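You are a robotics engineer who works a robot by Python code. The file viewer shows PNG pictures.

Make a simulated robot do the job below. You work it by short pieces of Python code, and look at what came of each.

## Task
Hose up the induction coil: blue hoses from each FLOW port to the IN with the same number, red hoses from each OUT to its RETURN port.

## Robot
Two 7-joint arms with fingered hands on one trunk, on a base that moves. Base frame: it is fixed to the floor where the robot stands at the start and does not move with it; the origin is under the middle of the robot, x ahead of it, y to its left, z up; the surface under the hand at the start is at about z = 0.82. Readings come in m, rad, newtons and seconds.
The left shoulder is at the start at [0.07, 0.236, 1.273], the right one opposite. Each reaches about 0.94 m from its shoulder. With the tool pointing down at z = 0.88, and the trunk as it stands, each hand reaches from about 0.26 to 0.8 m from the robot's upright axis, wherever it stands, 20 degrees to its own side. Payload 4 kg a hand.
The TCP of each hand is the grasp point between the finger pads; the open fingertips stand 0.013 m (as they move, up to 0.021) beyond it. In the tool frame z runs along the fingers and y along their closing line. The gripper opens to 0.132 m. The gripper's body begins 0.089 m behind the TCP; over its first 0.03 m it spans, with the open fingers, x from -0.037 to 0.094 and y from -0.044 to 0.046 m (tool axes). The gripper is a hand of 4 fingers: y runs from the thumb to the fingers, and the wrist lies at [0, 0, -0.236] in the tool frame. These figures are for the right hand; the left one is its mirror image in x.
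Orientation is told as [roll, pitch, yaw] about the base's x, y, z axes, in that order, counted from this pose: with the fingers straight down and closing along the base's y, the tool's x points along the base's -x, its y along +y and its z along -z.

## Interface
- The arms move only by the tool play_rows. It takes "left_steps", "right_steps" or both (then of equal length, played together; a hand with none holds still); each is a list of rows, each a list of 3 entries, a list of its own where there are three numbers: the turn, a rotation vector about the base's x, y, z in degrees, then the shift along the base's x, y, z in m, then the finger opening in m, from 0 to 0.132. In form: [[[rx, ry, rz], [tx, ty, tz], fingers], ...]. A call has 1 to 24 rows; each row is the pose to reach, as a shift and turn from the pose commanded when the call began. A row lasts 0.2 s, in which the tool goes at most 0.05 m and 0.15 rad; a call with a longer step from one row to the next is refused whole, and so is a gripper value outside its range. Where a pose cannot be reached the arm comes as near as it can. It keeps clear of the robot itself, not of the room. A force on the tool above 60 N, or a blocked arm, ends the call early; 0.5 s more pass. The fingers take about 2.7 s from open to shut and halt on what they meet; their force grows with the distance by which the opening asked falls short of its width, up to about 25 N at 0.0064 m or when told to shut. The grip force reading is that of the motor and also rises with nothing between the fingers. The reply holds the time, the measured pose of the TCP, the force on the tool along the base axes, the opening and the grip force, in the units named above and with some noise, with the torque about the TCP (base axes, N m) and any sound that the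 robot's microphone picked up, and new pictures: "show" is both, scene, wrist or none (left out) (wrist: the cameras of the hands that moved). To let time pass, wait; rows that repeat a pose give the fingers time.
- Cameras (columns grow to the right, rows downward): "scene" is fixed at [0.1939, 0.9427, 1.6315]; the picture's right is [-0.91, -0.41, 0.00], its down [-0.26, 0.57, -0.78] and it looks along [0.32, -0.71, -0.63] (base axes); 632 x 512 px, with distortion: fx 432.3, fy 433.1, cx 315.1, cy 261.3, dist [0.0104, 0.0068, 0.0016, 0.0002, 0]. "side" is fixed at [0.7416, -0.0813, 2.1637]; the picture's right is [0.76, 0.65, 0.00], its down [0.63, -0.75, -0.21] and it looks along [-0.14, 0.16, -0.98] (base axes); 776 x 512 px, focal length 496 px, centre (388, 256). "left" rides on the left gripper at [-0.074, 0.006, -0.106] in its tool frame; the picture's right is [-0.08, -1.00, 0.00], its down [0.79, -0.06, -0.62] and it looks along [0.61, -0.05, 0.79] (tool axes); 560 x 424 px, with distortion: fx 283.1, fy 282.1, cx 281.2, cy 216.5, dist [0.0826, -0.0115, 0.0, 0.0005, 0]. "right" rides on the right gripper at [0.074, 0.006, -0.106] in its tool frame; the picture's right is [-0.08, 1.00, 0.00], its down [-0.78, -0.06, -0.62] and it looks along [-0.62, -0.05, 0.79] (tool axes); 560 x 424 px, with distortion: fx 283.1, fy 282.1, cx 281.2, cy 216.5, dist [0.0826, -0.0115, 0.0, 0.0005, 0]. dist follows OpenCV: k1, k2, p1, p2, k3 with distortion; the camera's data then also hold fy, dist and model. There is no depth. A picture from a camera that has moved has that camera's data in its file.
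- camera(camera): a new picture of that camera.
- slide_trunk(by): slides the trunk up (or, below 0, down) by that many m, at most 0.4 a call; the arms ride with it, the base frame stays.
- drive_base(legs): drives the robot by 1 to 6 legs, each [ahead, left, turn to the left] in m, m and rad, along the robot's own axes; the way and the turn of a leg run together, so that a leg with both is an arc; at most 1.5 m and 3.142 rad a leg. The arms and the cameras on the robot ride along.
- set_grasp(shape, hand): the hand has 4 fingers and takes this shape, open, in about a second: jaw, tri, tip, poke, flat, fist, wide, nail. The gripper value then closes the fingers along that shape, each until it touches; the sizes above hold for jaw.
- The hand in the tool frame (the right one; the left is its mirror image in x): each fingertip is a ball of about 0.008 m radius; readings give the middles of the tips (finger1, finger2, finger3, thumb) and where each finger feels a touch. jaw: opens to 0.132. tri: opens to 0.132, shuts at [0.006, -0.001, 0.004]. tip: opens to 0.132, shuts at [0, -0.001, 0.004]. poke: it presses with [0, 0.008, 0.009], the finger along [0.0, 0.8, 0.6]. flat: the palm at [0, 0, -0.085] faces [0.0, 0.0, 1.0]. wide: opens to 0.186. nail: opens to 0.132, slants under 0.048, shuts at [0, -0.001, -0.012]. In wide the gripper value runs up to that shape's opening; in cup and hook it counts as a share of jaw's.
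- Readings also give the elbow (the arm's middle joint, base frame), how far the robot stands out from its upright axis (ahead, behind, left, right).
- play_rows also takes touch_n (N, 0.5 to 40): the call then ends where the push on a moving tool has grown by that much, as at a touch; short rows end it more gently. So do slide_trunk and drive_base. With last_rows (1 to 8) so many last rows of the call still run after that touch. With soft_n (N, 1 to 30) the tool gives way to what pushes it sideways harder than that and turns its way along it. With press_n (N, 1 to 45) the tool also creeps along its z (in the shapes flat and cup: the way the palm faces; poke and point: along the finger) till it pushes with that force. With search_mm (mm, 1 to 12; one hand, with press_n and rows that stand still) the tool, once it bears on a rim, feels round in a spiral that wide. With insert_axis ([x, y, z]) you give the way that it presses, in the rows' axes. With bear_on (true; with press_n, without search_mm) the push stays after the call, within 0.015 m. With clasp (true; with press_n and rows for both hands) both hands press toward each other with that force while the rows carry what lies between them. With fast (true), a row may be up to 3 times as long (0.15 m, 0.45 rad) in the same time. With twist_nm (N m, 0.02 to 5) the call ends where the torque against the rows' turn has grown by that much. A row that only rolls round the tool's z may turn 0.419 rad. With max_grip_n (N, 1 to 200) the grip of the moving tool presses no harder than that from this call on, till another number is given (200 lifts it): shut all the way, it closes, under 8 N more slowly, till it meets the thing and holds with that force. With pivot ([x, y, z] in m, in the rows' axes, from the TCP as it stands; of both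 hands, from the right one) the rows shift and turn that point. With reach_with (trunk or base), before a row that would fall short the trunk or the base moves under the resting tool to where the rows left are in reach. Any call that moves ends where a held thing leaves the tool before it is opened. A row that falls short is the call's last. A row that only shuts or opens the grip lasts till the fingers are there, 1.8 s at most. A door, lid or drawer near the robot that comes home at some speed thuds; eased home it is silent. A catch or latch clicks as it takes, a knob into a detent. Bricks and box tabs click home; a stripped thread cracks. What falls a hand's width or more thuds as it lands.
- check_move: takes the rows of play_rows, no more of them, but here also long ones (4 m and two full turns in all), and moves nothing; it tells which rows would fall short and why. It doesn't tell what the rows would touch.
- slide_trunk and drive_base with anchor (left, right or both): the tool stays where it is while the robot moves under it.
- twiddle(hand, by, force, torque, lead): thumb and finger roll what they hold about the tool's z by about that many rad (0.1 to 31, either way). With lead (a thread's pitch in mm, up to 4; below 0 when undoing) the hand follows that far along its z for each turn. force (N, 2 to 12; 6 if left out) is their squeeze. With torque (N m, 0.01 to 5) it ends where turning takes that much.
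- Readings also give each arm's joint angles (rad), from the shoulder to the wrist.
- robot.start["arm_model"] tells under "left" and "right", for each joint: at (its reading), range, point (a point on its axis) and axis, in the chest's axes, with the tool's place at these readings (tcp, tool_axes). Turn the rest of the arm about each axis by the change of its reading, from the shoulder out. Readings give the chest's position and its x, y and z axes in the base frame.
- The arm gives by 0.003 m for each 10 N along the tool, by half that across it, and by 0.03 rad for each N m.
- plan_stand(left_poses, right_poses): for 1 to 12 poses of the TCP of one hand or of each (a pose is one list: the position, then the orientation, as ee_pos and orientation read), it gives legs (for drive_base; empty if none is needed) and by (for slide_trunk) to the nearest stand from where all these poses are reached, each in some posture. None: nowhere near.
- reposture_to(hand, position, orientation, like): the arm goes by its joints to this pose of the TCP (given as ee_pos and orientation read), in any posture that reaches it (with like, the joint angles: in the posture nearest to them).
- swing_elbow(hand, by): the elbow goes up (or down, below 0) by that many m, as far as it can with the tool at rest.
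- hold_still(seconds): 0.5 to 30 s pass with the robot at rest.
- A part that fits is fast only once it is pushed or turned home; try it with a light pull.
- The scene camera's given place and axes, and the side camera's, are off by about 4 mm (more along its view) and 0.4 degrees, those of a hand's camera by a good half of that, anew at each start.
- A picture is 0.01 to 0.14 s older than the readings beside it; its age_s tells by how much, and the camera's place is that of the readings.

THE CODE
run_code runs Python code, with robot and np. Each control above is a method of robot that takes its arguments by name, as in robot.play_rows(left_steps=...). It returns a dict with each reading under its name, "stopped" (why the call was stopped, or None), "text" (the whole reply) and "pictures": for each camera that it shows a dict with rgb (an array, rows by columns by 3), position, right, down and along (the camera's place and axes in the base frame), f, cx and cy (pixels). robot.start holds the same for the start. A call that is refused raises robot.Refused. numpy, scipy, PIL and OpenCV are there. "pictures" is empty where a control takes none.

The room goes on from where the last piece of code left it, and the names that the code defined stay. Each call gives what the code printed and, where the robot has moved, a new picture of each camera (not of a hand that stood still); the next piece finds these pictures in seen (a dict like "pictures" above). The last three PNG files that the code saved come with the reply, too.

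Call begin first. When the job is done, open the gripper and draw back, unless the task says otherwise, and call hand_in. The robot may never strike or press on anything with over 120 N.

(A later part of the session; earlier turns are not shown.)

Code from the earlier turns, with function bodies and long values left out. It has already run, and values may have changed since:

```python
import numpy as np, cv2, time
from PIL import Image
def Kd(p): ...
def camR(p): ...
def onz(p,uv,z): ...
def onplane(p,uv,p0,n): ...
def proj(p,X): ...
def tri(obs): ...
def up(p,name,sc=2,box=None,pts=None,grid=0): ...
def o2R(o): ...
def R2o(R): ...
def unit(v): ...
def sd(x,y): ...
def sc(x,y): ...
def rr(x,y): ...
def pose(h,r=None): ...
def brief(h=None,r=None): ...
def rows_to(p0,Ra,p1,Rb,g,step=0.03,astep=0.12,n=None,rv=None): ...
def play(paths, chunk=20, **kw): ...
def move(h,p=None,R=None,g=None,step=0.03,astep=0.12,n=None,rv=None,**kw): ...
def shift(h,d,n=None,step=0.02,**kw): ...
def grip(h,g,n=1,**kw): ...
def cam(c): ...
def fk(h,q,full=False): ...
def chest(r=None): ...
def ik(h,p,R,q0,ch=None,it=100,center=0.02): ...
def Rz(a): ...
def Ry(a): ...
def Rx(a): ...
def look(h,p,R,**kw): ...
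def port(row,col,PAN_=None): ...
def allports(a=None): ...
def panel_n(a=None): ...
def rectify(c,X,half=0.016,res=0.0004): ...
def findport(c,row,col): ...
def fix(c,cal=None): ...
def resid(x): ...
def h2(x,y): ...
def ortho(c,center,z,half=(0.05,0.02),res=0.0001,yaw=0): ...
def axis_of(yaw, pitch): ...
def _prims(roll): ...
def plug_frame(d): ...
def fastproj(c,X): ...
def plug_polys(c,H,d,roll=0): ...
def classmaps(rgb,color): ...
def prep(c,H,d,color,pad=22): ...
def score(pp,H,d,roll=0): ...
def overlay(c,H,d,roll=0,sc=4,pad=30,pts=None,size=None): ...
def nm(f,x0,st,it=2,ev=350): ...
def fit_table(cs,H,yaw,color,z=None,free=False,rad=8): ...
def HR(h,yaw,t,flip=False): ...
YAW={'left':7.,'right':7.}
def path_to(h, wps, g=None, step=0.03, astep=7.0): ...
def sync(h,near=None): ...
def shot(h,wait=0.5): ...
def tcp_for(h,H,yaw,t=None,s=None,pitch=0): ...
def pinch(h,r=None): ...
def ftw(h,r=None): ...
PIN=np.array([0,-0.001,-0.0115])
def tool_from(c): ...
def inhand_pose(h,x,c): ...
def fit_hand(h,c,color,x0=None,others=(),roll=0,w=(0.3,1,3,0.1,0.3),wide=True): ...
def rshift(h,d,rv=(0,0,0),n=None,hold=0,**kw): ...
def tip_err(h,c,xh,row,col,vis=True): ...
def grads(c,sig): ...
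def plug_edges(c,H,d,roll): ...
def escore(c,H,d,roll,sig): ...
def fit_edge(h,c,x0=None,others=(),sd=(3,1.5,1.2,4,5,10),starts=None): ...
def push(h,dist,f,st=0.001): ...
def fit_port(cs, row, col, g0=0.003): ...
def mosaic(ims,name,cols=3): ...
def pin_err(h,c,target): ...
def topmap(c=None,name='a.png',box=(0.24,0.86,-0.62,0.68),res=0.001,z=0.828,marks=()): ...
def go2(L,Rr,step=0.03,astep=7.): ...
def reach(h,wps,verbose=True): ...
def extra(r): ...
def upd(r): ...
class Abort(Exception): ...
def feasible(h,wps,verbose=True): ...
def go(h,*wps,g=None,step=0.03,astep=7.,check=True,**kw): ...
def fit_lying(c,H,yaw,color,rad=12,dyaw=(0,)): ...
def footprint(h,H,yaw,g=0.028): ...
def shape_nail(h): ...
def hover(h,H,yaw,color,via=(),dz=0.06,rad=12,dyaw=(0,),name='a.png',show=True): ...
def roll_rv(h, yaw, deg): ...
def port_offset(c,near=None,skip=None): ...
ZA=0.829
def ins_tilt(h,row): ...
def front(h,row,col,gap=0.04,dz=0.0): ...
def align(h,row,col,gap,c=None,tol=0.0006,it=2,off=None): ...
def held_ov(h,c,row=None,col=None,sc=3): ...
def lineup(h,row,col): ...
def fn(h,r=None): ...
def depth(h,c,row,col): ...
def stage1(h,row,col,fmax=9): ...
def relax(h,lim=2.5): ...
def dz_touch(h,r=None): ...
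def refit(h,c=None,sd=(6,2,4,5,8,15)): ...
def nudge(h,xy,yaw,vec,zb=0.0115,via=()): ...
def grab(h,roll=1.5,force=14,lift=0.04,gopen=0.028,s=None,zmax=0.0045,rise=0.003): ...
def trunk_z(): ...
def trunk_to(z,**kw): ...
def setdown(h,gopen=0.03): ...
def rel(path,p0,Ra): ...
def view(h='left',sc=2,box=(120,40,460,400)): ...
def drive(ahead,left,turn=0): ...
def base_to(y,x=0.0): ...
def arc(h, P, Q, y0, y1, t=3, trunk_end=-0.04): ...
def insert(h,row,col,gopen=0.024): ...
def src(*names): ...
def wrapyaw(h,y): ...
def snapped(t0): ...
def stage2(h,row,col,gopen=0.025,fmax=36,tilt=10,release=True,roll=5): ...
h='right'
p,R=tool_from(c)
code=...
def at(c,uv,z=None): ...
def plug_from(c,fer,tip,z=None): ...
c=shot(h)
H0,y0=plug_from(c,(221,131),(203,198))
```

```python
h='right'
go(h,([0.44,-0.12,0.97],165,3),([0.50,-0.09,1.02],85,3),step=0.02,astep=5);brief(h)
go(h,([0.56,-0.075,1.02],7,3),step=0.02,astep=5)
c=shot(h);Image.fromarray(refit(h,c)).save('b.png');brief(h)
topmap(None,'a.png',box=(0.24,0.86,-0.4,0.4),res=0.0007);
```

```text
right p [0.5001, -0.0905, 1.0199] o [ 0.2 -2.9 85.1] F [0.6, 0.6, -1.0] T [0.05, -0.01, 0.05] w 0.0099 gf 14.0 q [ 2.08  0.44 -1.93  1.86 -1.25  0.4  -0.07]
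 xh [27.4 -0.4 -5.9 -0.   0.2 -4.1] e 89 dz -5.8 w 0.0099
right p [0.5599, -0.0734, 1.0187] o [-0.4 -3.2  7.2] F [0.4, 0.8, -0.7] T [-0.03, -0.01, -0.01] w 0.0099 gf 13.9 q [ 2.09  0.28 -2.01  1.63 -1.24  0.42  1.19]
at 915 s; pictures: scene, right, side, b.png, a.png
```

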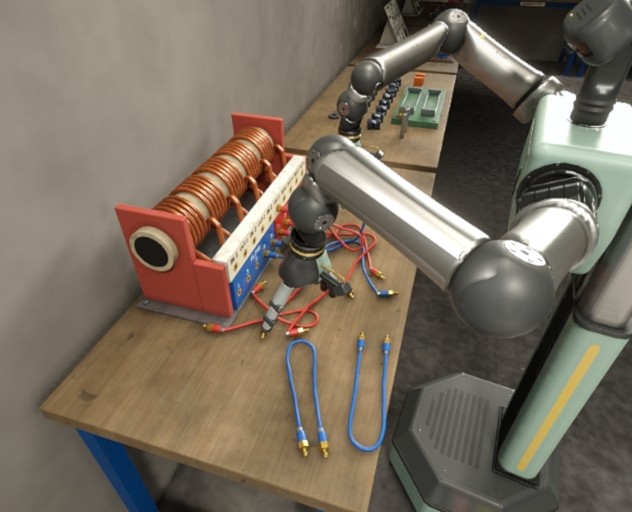

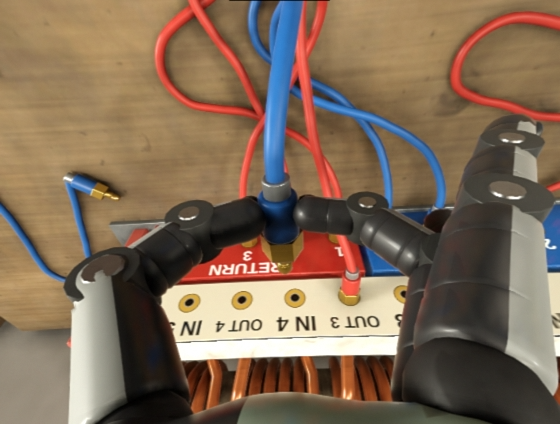

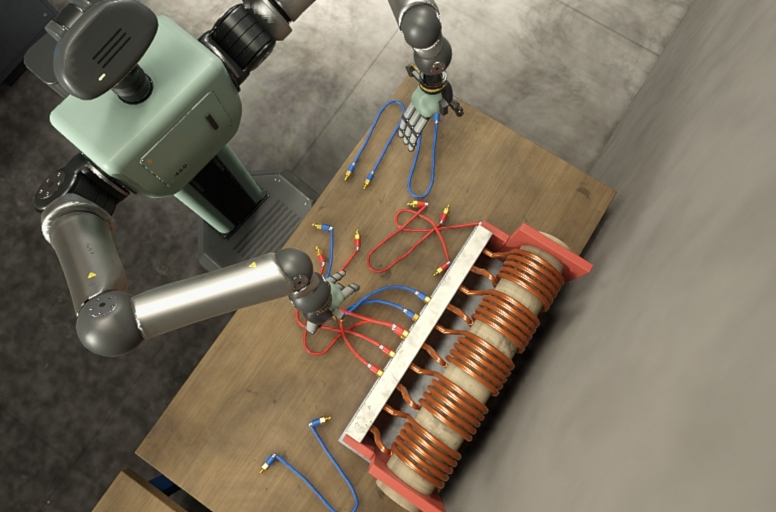

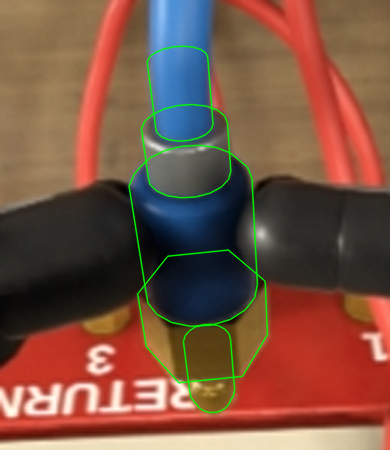

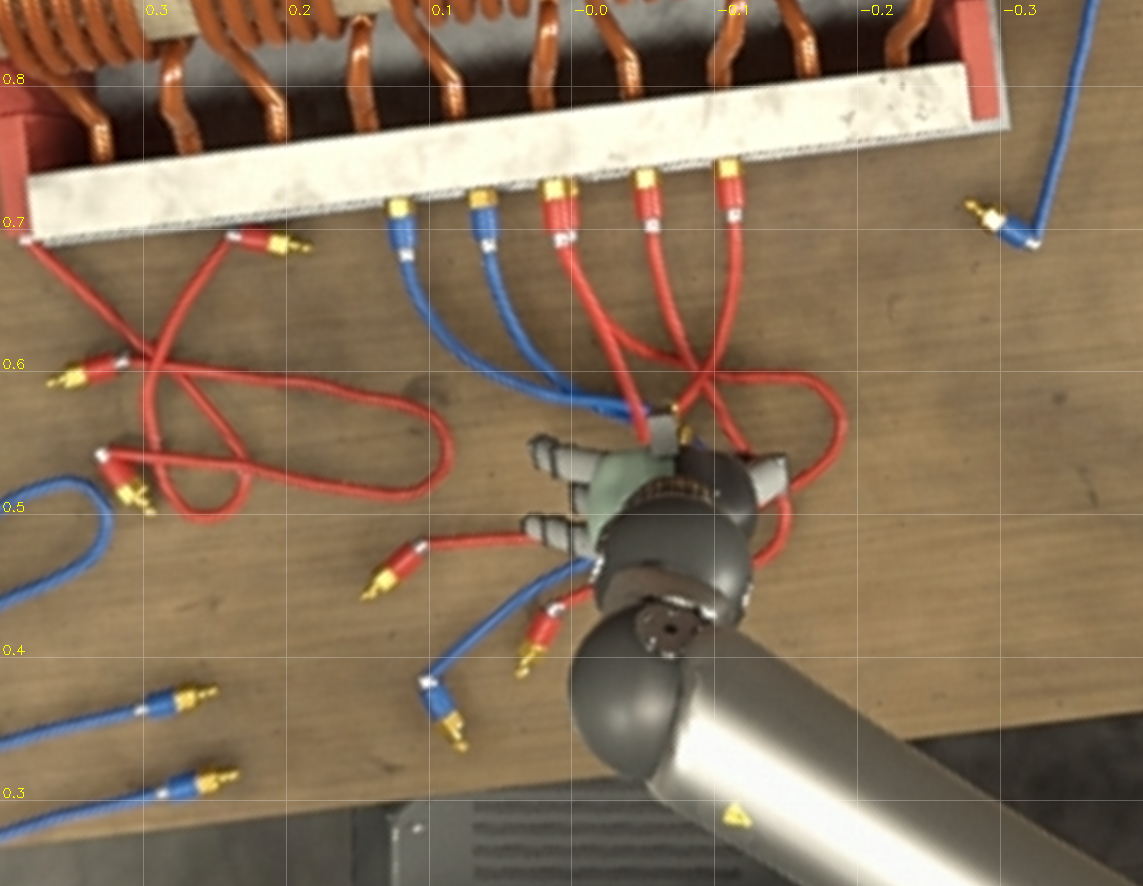

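```python
go(h,front(h,1,6,0.03,0.02),step=0.015)
c=shot(h);refit(h,c);up(c,'a.png',2);brief(h)
insert(h,1,6);brief(h)
```

```text
xh [27.3 -0.6 -5.7  0.   0.1 -0.3] e 105 dz -5.6 w 0.0099
right p [0.6677, -0.061, 0.9707] o [ 0.1 -2.3  6.8] F [0.8, 0.0, 0.1] T [0.01, 0.0, 0.0] w 0.0099 gf 14.1 q [ 1.92  0.02 -2.2   1.02 -1.18  0.58  0.91]
 xh [27.2 -0.5 -5.6  0.   0.1  0.2] e 105 dz -5.5 w 0.0099
 aligned 0.016 [-0.8  0.2  0.3] ang 0.2 off [-0.1  1.2 -0.5] 3
 xh [27.  -0.5 -5.4 -0.2 -1.4 -1.6] e 100 dz -5.3 w 0.0099
 aligned 0.004 [-0.2 -0.4  0.3] ang 0.2 off [-0.1  1.  -0.7] 2
 stage1 [(3.0, -0.1), (4.8, 1.7), (7.8, 5.5), (9.8, 4.3), (11.6, 5.9)] [11.6 -0.8  0.2] [-5.4, -1.4, -0.7]
 released: gap,yaw,pitch [ 6.  -1.   2.6]
  > heard: snap
 stage2 [(55.9, 2.4), (54.5, 13.4), (54.2, 16.4), (52.1, 25.2), (47.5, 23.2), 25.7] [None, None, None, [-0.005, -0.0061, -0.0031]]
 after: snap True gap,yaw,pitch [0.6 1.5 2.2]
right p [0.6745, -0.0565, 1.0202] o [ 5.2 -9.9  5.7] F [-0.6, -0.2, 0.1] T [-0.01, 0.01, -0.03] w 0.022 gf 0.1 q [ 1.95  0.19 -1.98  1.19 -1.2   0.39  0.94]
at 946 s; pictures: scene, right, side, a.png, b.png
```

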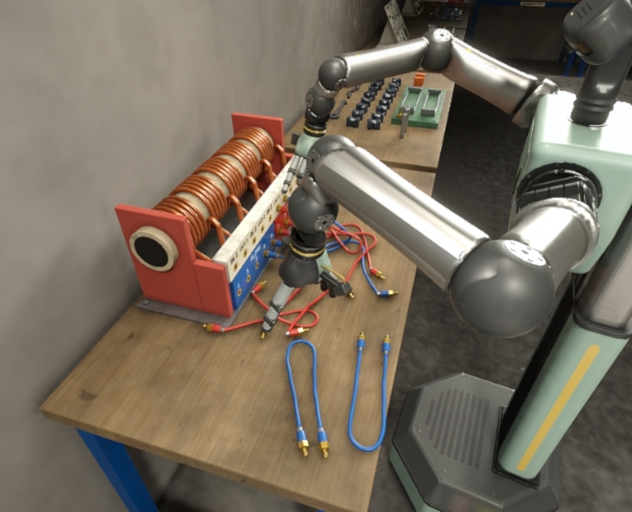

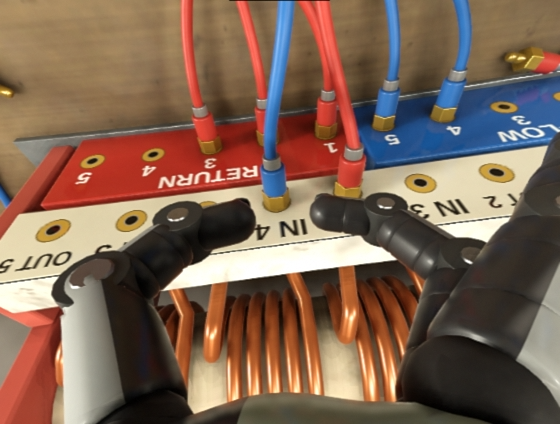

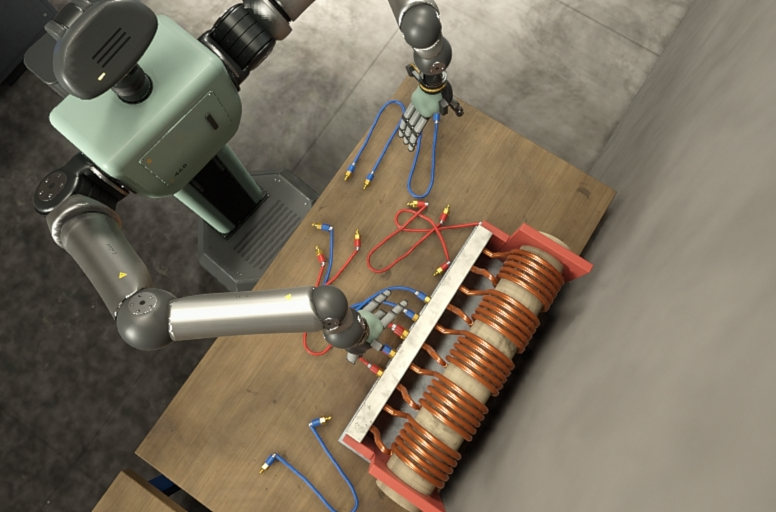

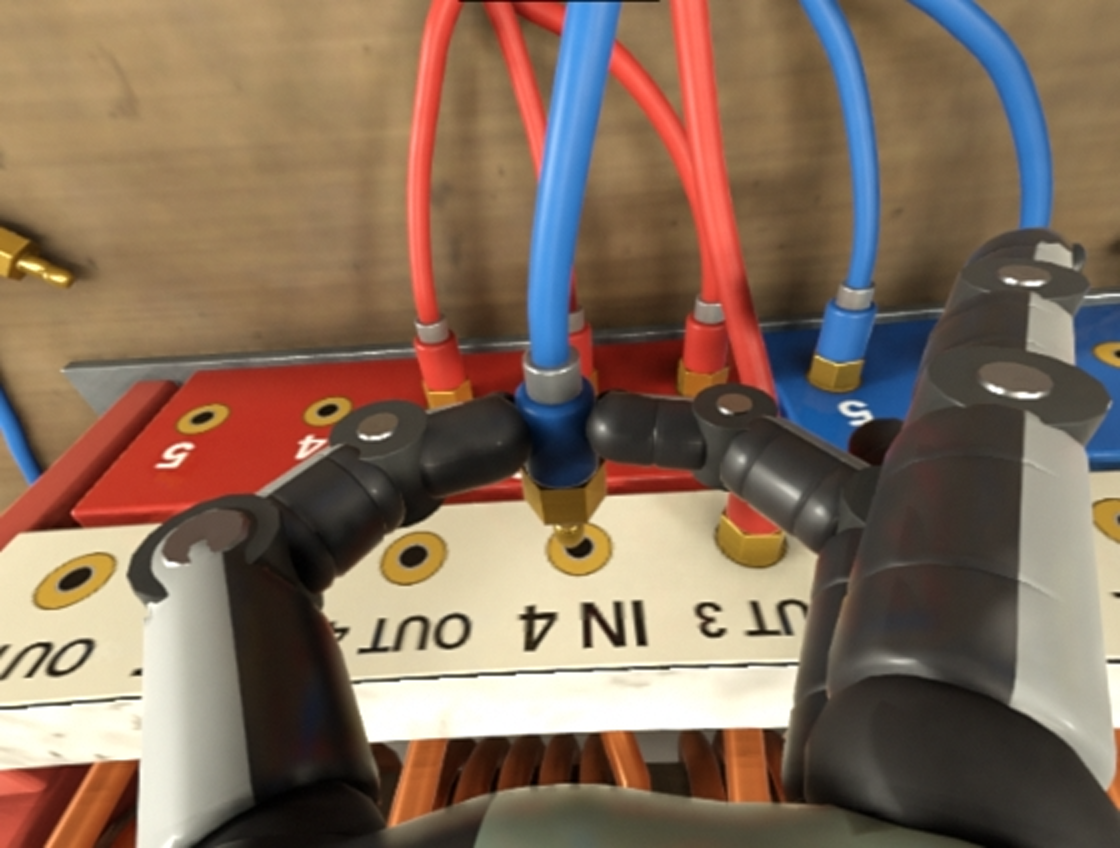

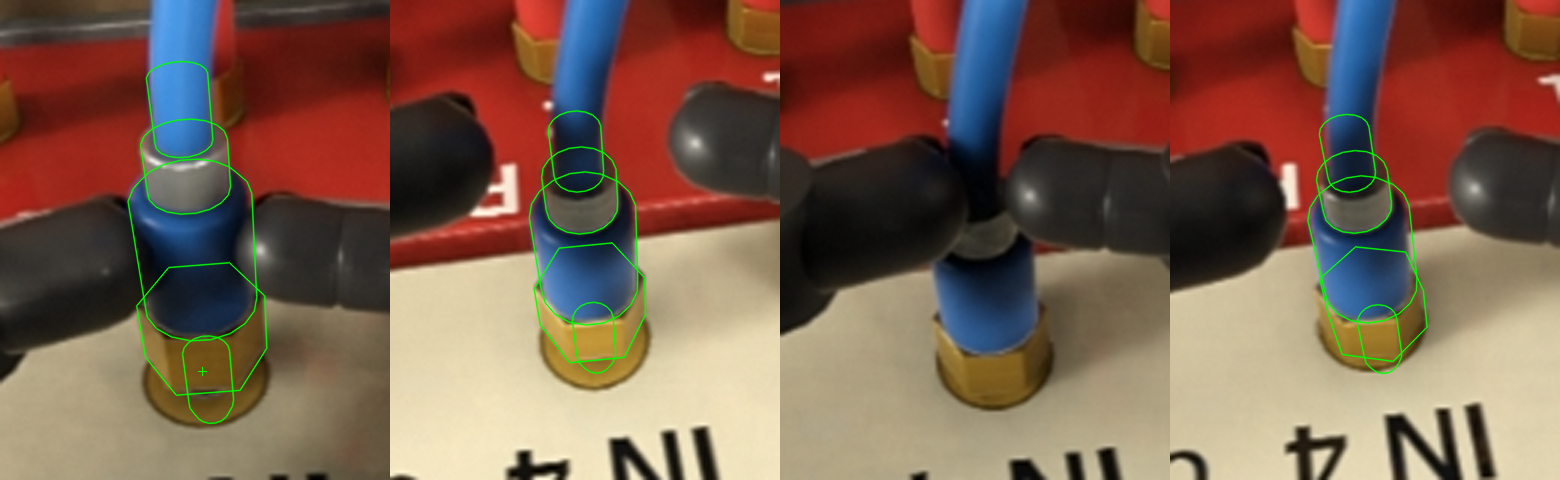

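```python
go('right',([0.62,-0.12,1.05],7,10),([0.52,-0.32,1.05],7,10))
h='left';shape_nail(h)
P=np.array([0.645,0.273,ZA]);p=P-HR(h,-24,10)@PIN
go(h,([0.60,0.29,1.02],-24,10),(p+[0,0,0.06],-24,10),g=0.028)
c=shot(h);R=HR(h,-24,10)
pts=np.array([p+R@np.array(q) for q in [[0,0,-.012],[0,.022,-.012],[0,.05,-.012],[0,-.023,-.012],[0,-.052,-.012],[.023,.102,-.012],[-.023,.102,-.012]]])
up(c,'a.png',2,pts=proj(c,pts));print(PIN)
```

```text
[ 0.     -0.001  -0.0115]
at 955 s; pictures: scene, right, left, side, a.png
```

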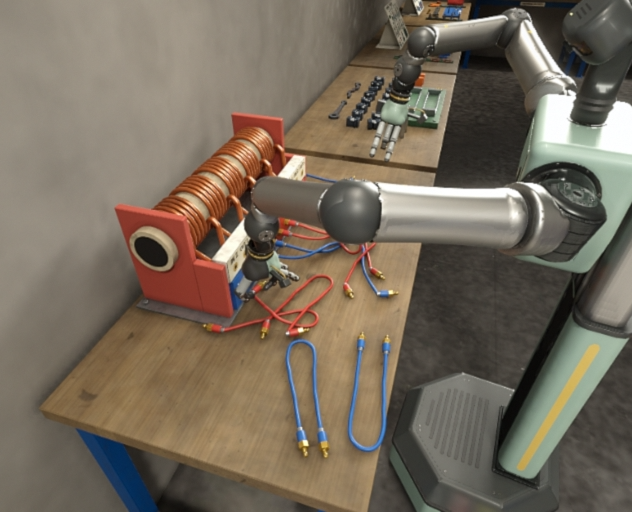

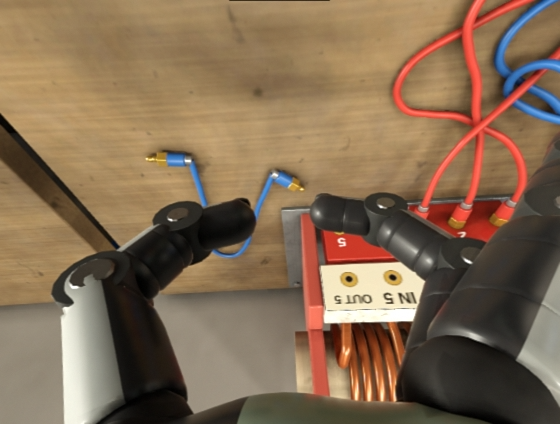

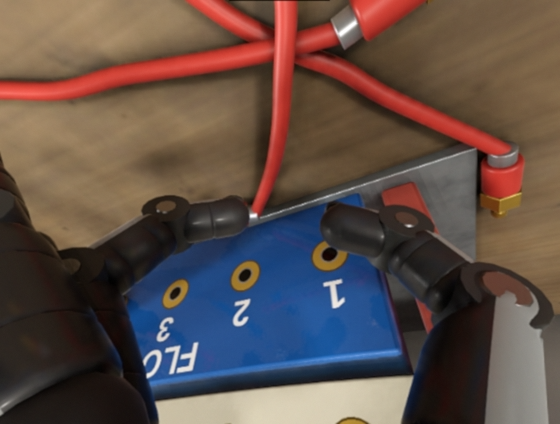

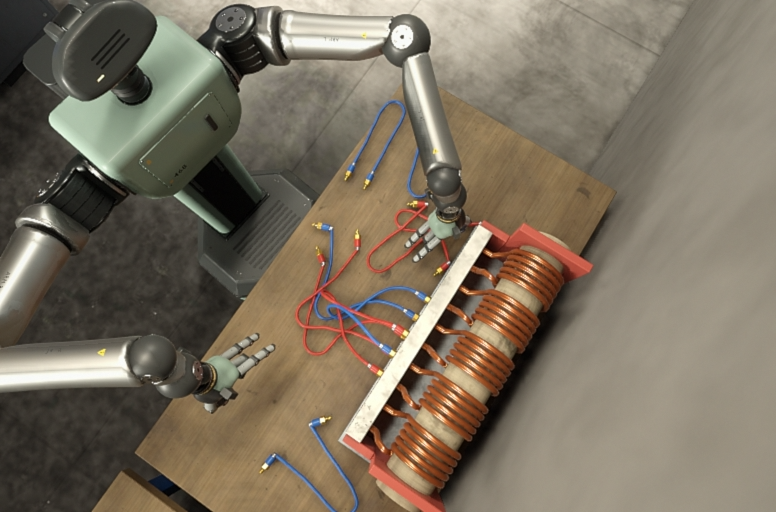

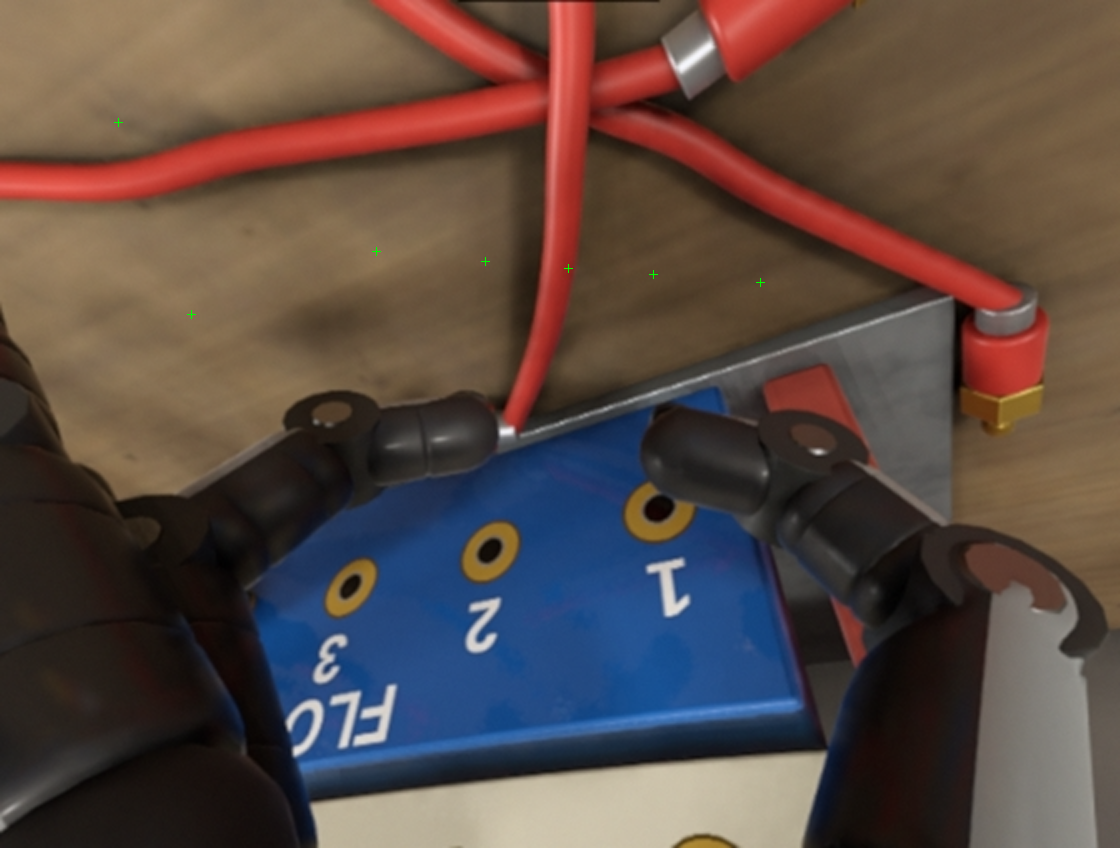

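```python
code='''
def pinch_hose(h,d=(0,0,0),roll=3,rise=0.002,lift=0.04,force=10):
    p,R=pose(h);zb=(p+R@PIN)[2]-ZA
    rshift(h,np.array(d,float)+[0,0,0.016-zb],roll_rv(h,YAW[h],roll))
    r=rshift(h,[0,0,-0.022],n=11,touch_n=3);p,R=pose(h);print('down %.1f'%(((p+R@PIN)[2]-ZA)*1000),r[h+'_force'],r.get(h+'_touch'))
    rshift(h,[0,0,rise],n=1,hold=1)
    r=grip(h,0.0,1,max_grip_n=force);extra(r);print(' shut',r[h+'_grip_width'],r.get(h+'_touch'))
    r=rshift(h,[0,0,lift],n=6);print(' lifted',r[h+'_grip_width'],r[h+'_force'],r.get(h+'_touch'))
'''
open('lib20.py','w').write(code);exec(code)
a=axis_of(-24,0);l=np.array([-a[1],a[0],0])
pinch_hose(h,-l*0.003+a*0.004,lift=0.06)
```

```text
down 3.2 [0.9, -0.3, 0.3] None
 shut 0.0004 None
 lifted 0.0003 [-0.4, 0.4, -0.6] None
at 963 s; pictures: scene, left, side
```

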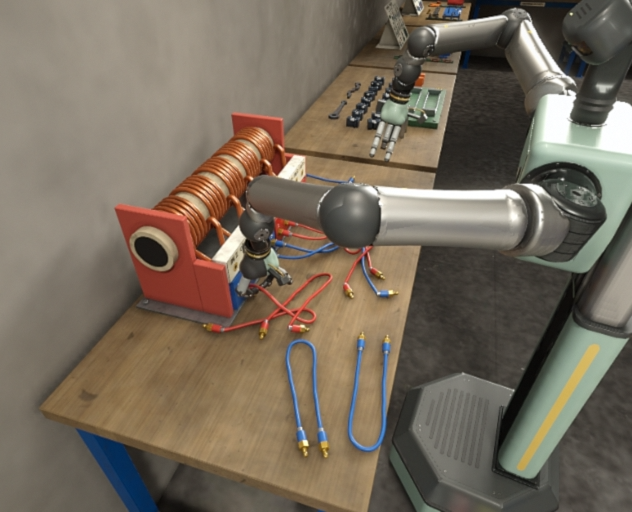

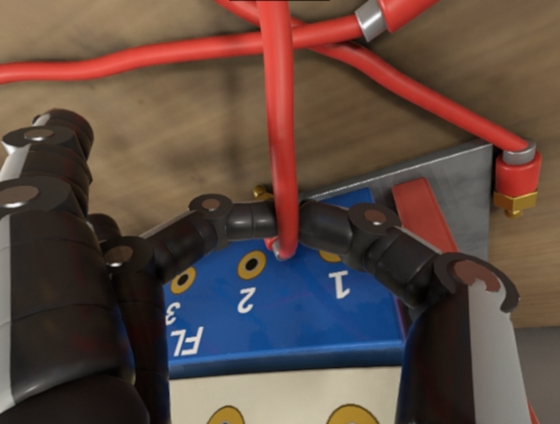

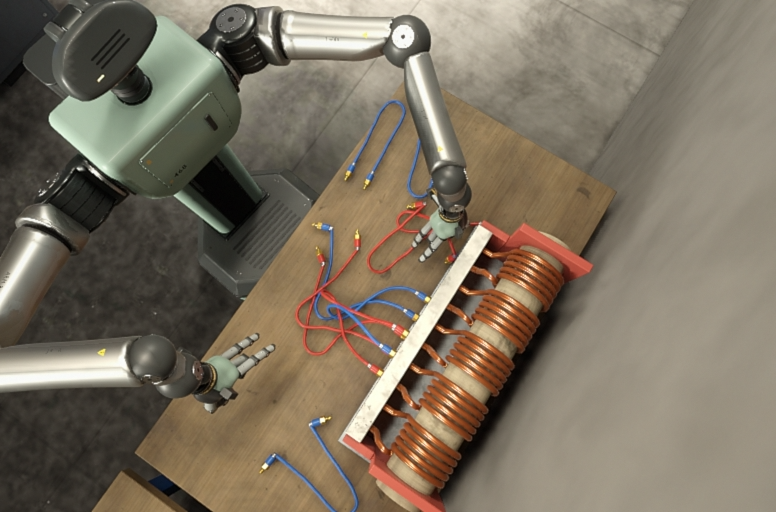

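```python
sync(h)
go(h,([0.635,0.29,0.93],-20,10),([0.60,0.38,0.93],10,10),([0.575,0.42,0.91],40,8),step=0.012,astep=4)
brief(h);topmap(None,'a.png',box=(0.35,0.8,0.0,0.65),res=0.0006);up(cam('scene'),'b.png',5,(160,250,400,420));
```

```text
left p [0.5747, 0.4204, 0.9098] o [  -0.1    8.  -140.2] F [0.7, -0.2, -1.1] T [0.03, -0.02, 0.01] w 0.0 gf 9.9 q [ 1.89  0.96 -2.08  1.57 -1.28  0.04  1.28]
at 969 s; pictures: scene, left, side, a.png, b.png
```

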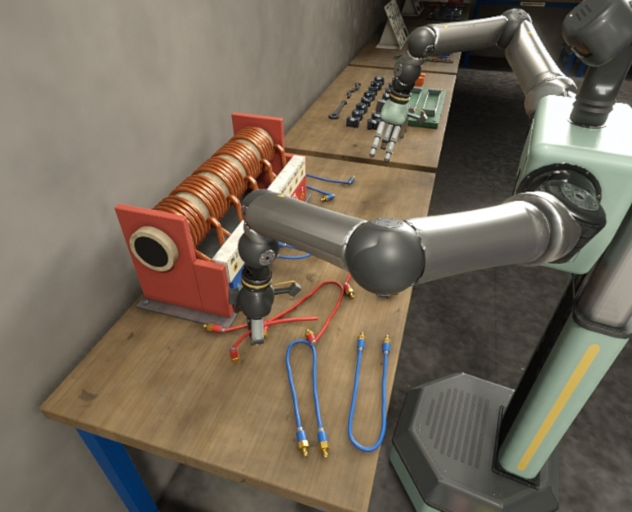

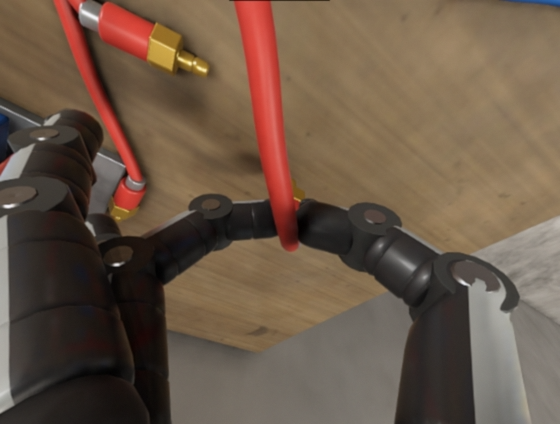

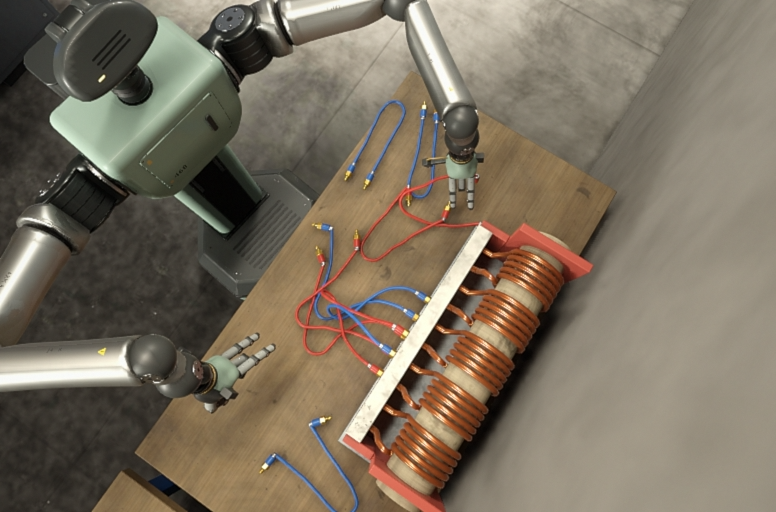

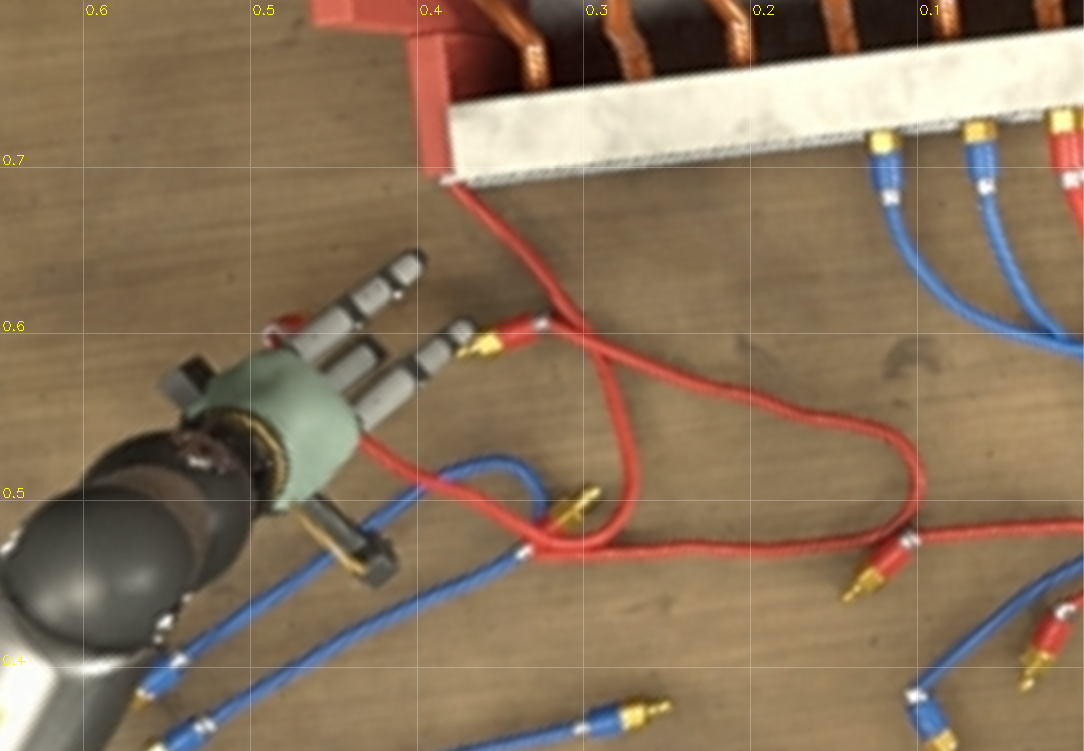

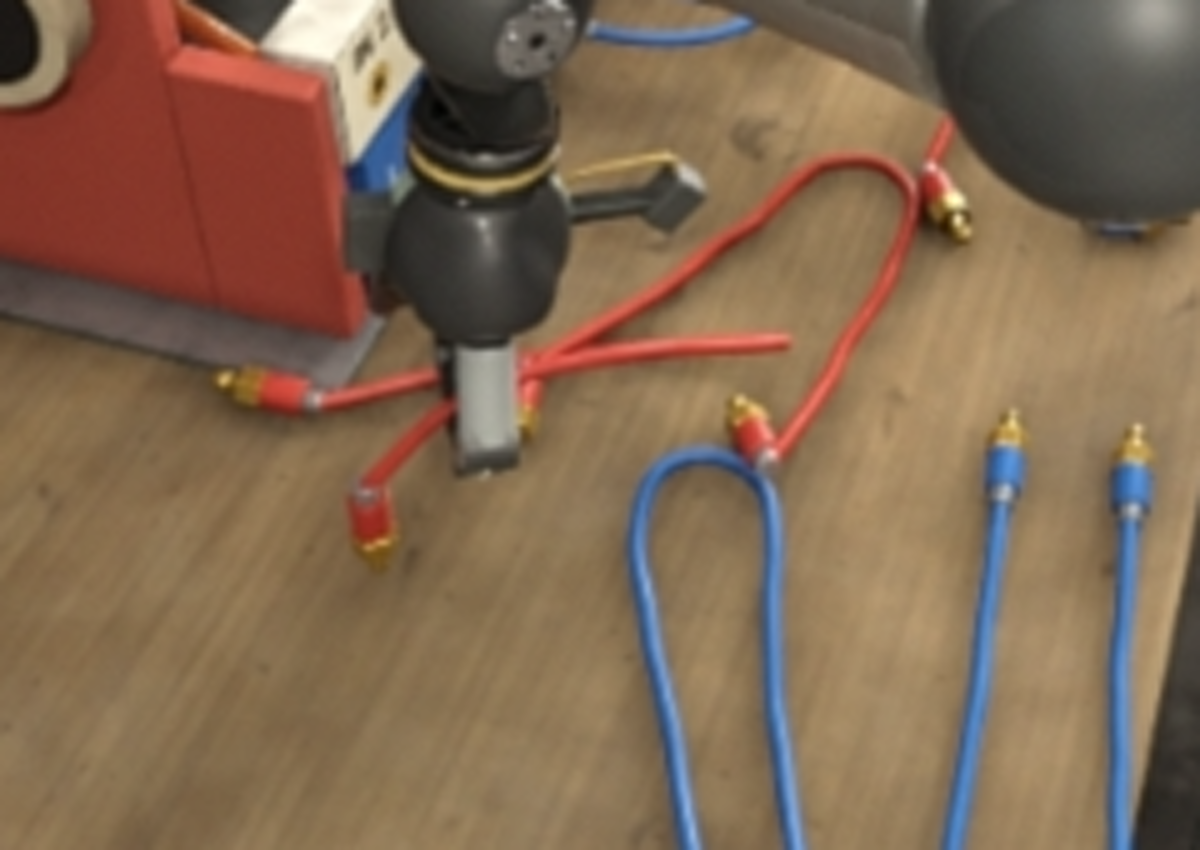

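```python
go(h,([0.59,0.47,0.97],45,8),([0.60,0.50,1.10],50,8),step=0.012,astep=4)
brief(h);topmap(None,'a.png',box=(0.35,0.8,0.0,0.65),res=0.0006);up(cam('scene'),'b.png',4,(120,200,400,420));
```

```text
left p [0.601, 0.4998, 1.1003] o [   0.2    8.  -129.8] F [0.7, -1.0, -0.2] T [0.0, 0.03, 0.02] w 0.0 gf 10.1 q [ 2.3   0.78 -2.37  1.18 -1.48  0.42  1.1 ]
at 975 s; pictures: scene, left, side, a.png, b.png
```

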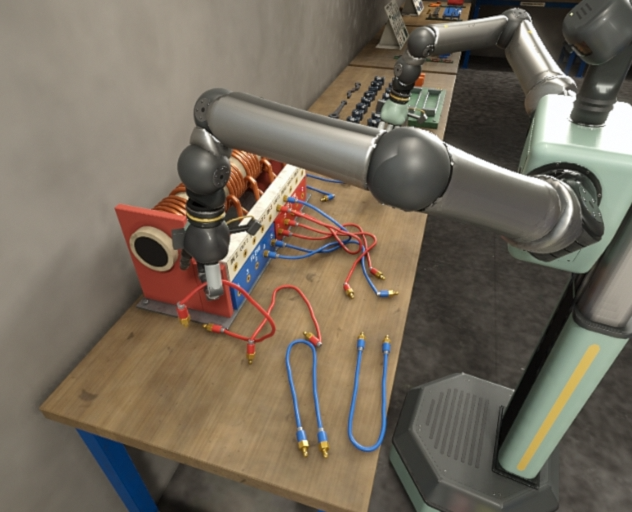

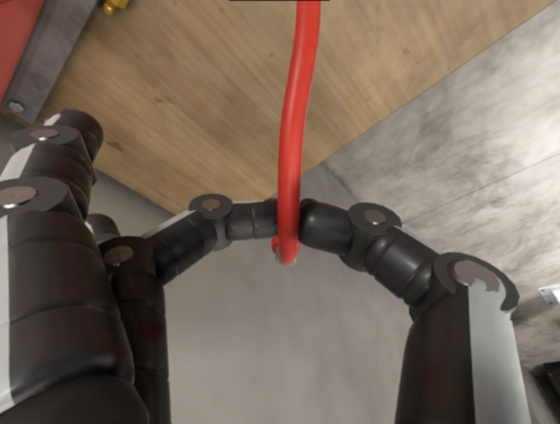

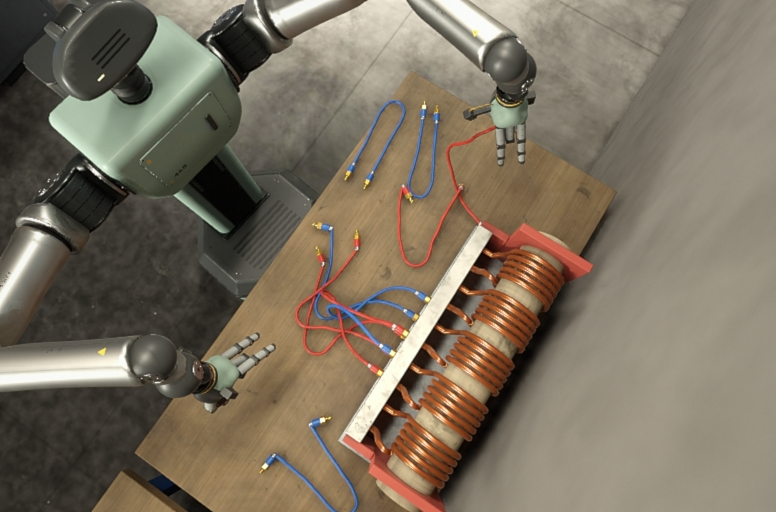

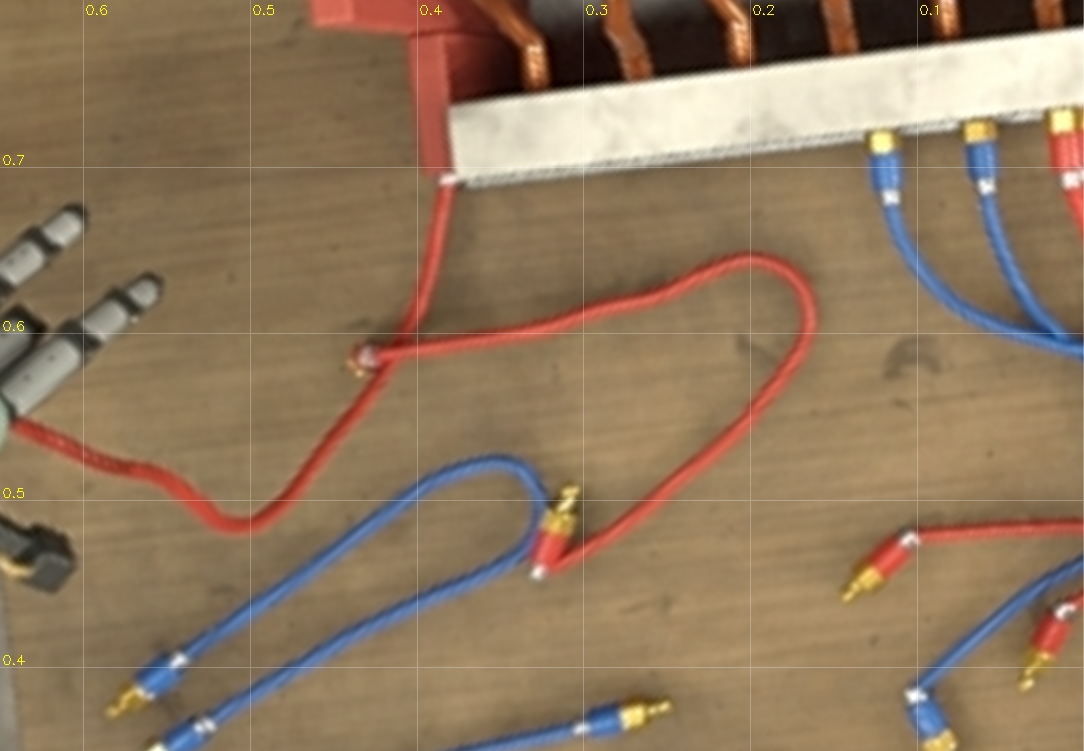

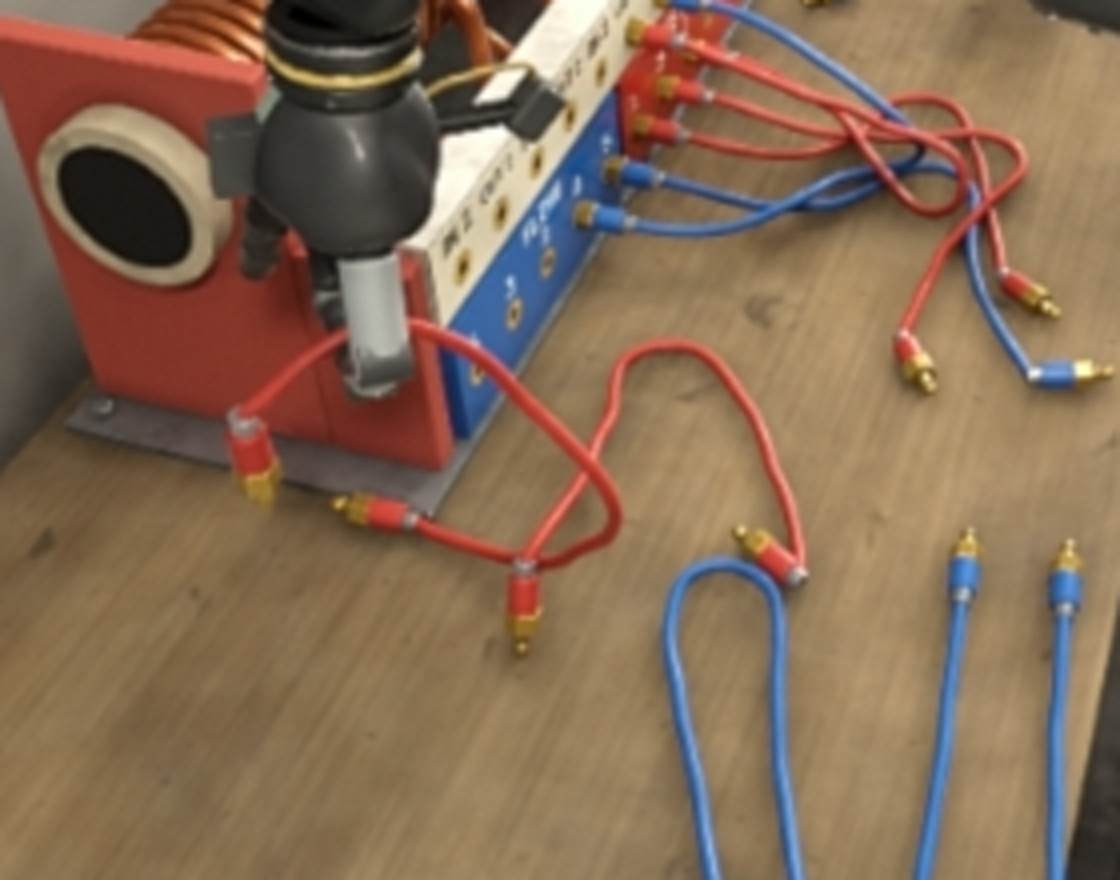

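```python
go(h,([0.64,0.545,0.92],50,8),([0.615,0.515,0.86],50,5),([0.61,0.51,0.832],50,3),step=0.012,astep=4)
grip(h,0.03,1);rshift(h,[0,0,0.07],n=6)
go(h,([0.50,0.45,1.03],10,5))
c=shot(h);topmap(c,'a.png',box=(0.42,0.8,0.1,0.68),res=0.0005);
```

```text
at 986 s; pictures: scene, left, side, a.png
```

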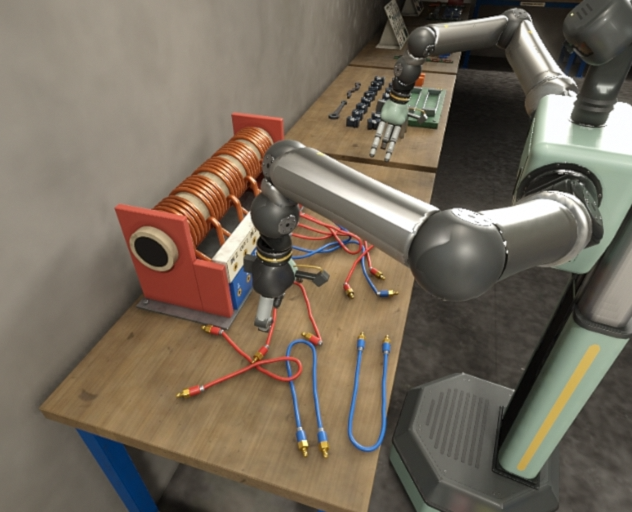

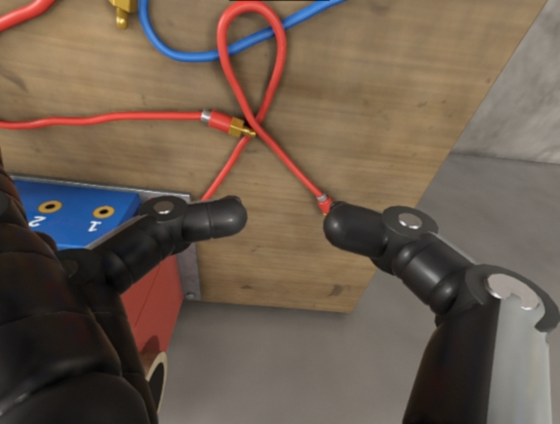

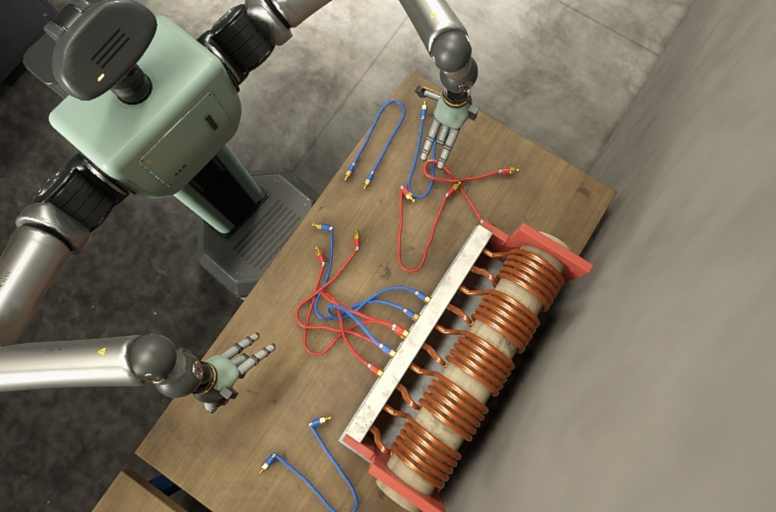

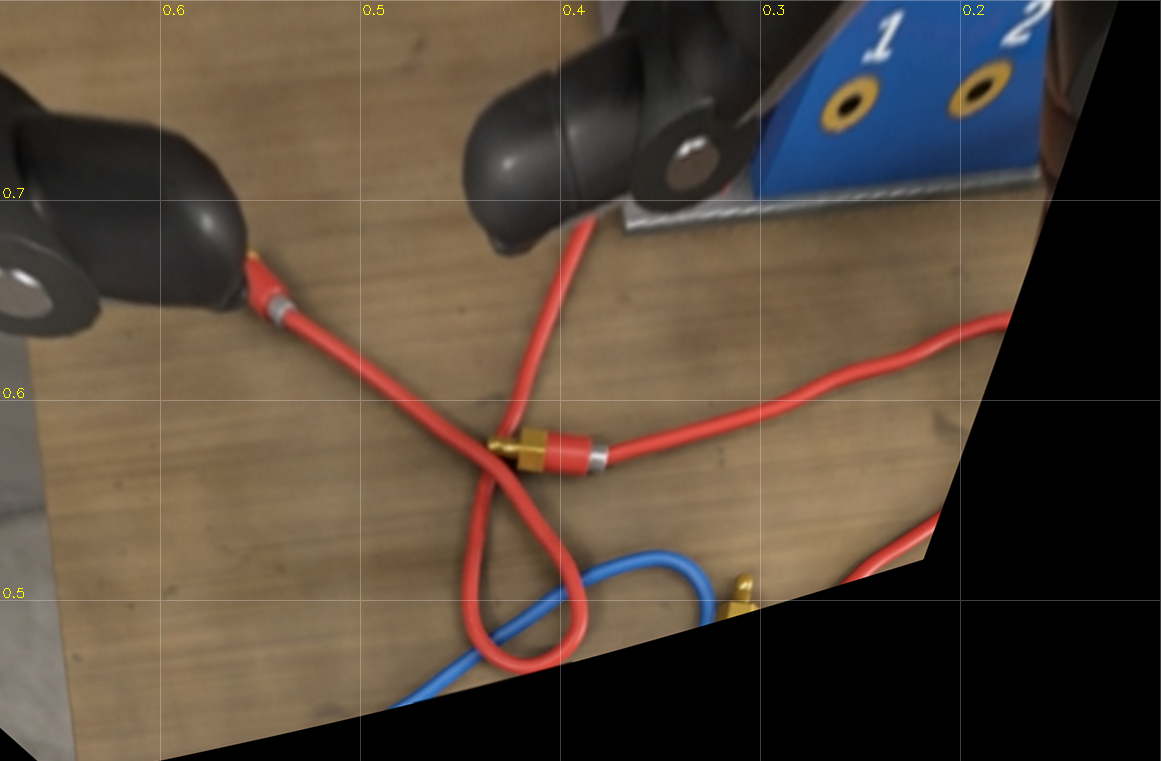

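```python
f=hover('left',(0.670,0.571),52,'red');brief('left')
```

```text
hover [0.6681 0.5655 0.83  ] yaw 43.5 pitch 2.3 roll -14.8 v 1628 e 83
left p [0.6535, 0.548, 0.877] o [  -0.2    3.  -128.2] F [-0.1, 0.4, 0.6] T [0.0, 0.03, -0.01] w 0.0289 gf 0.1 q [ 1.66  0.58 -2.39  0.5  -1.17  0.65  0.95]
at 990 s; pictures: scene, left, side, a.png
```

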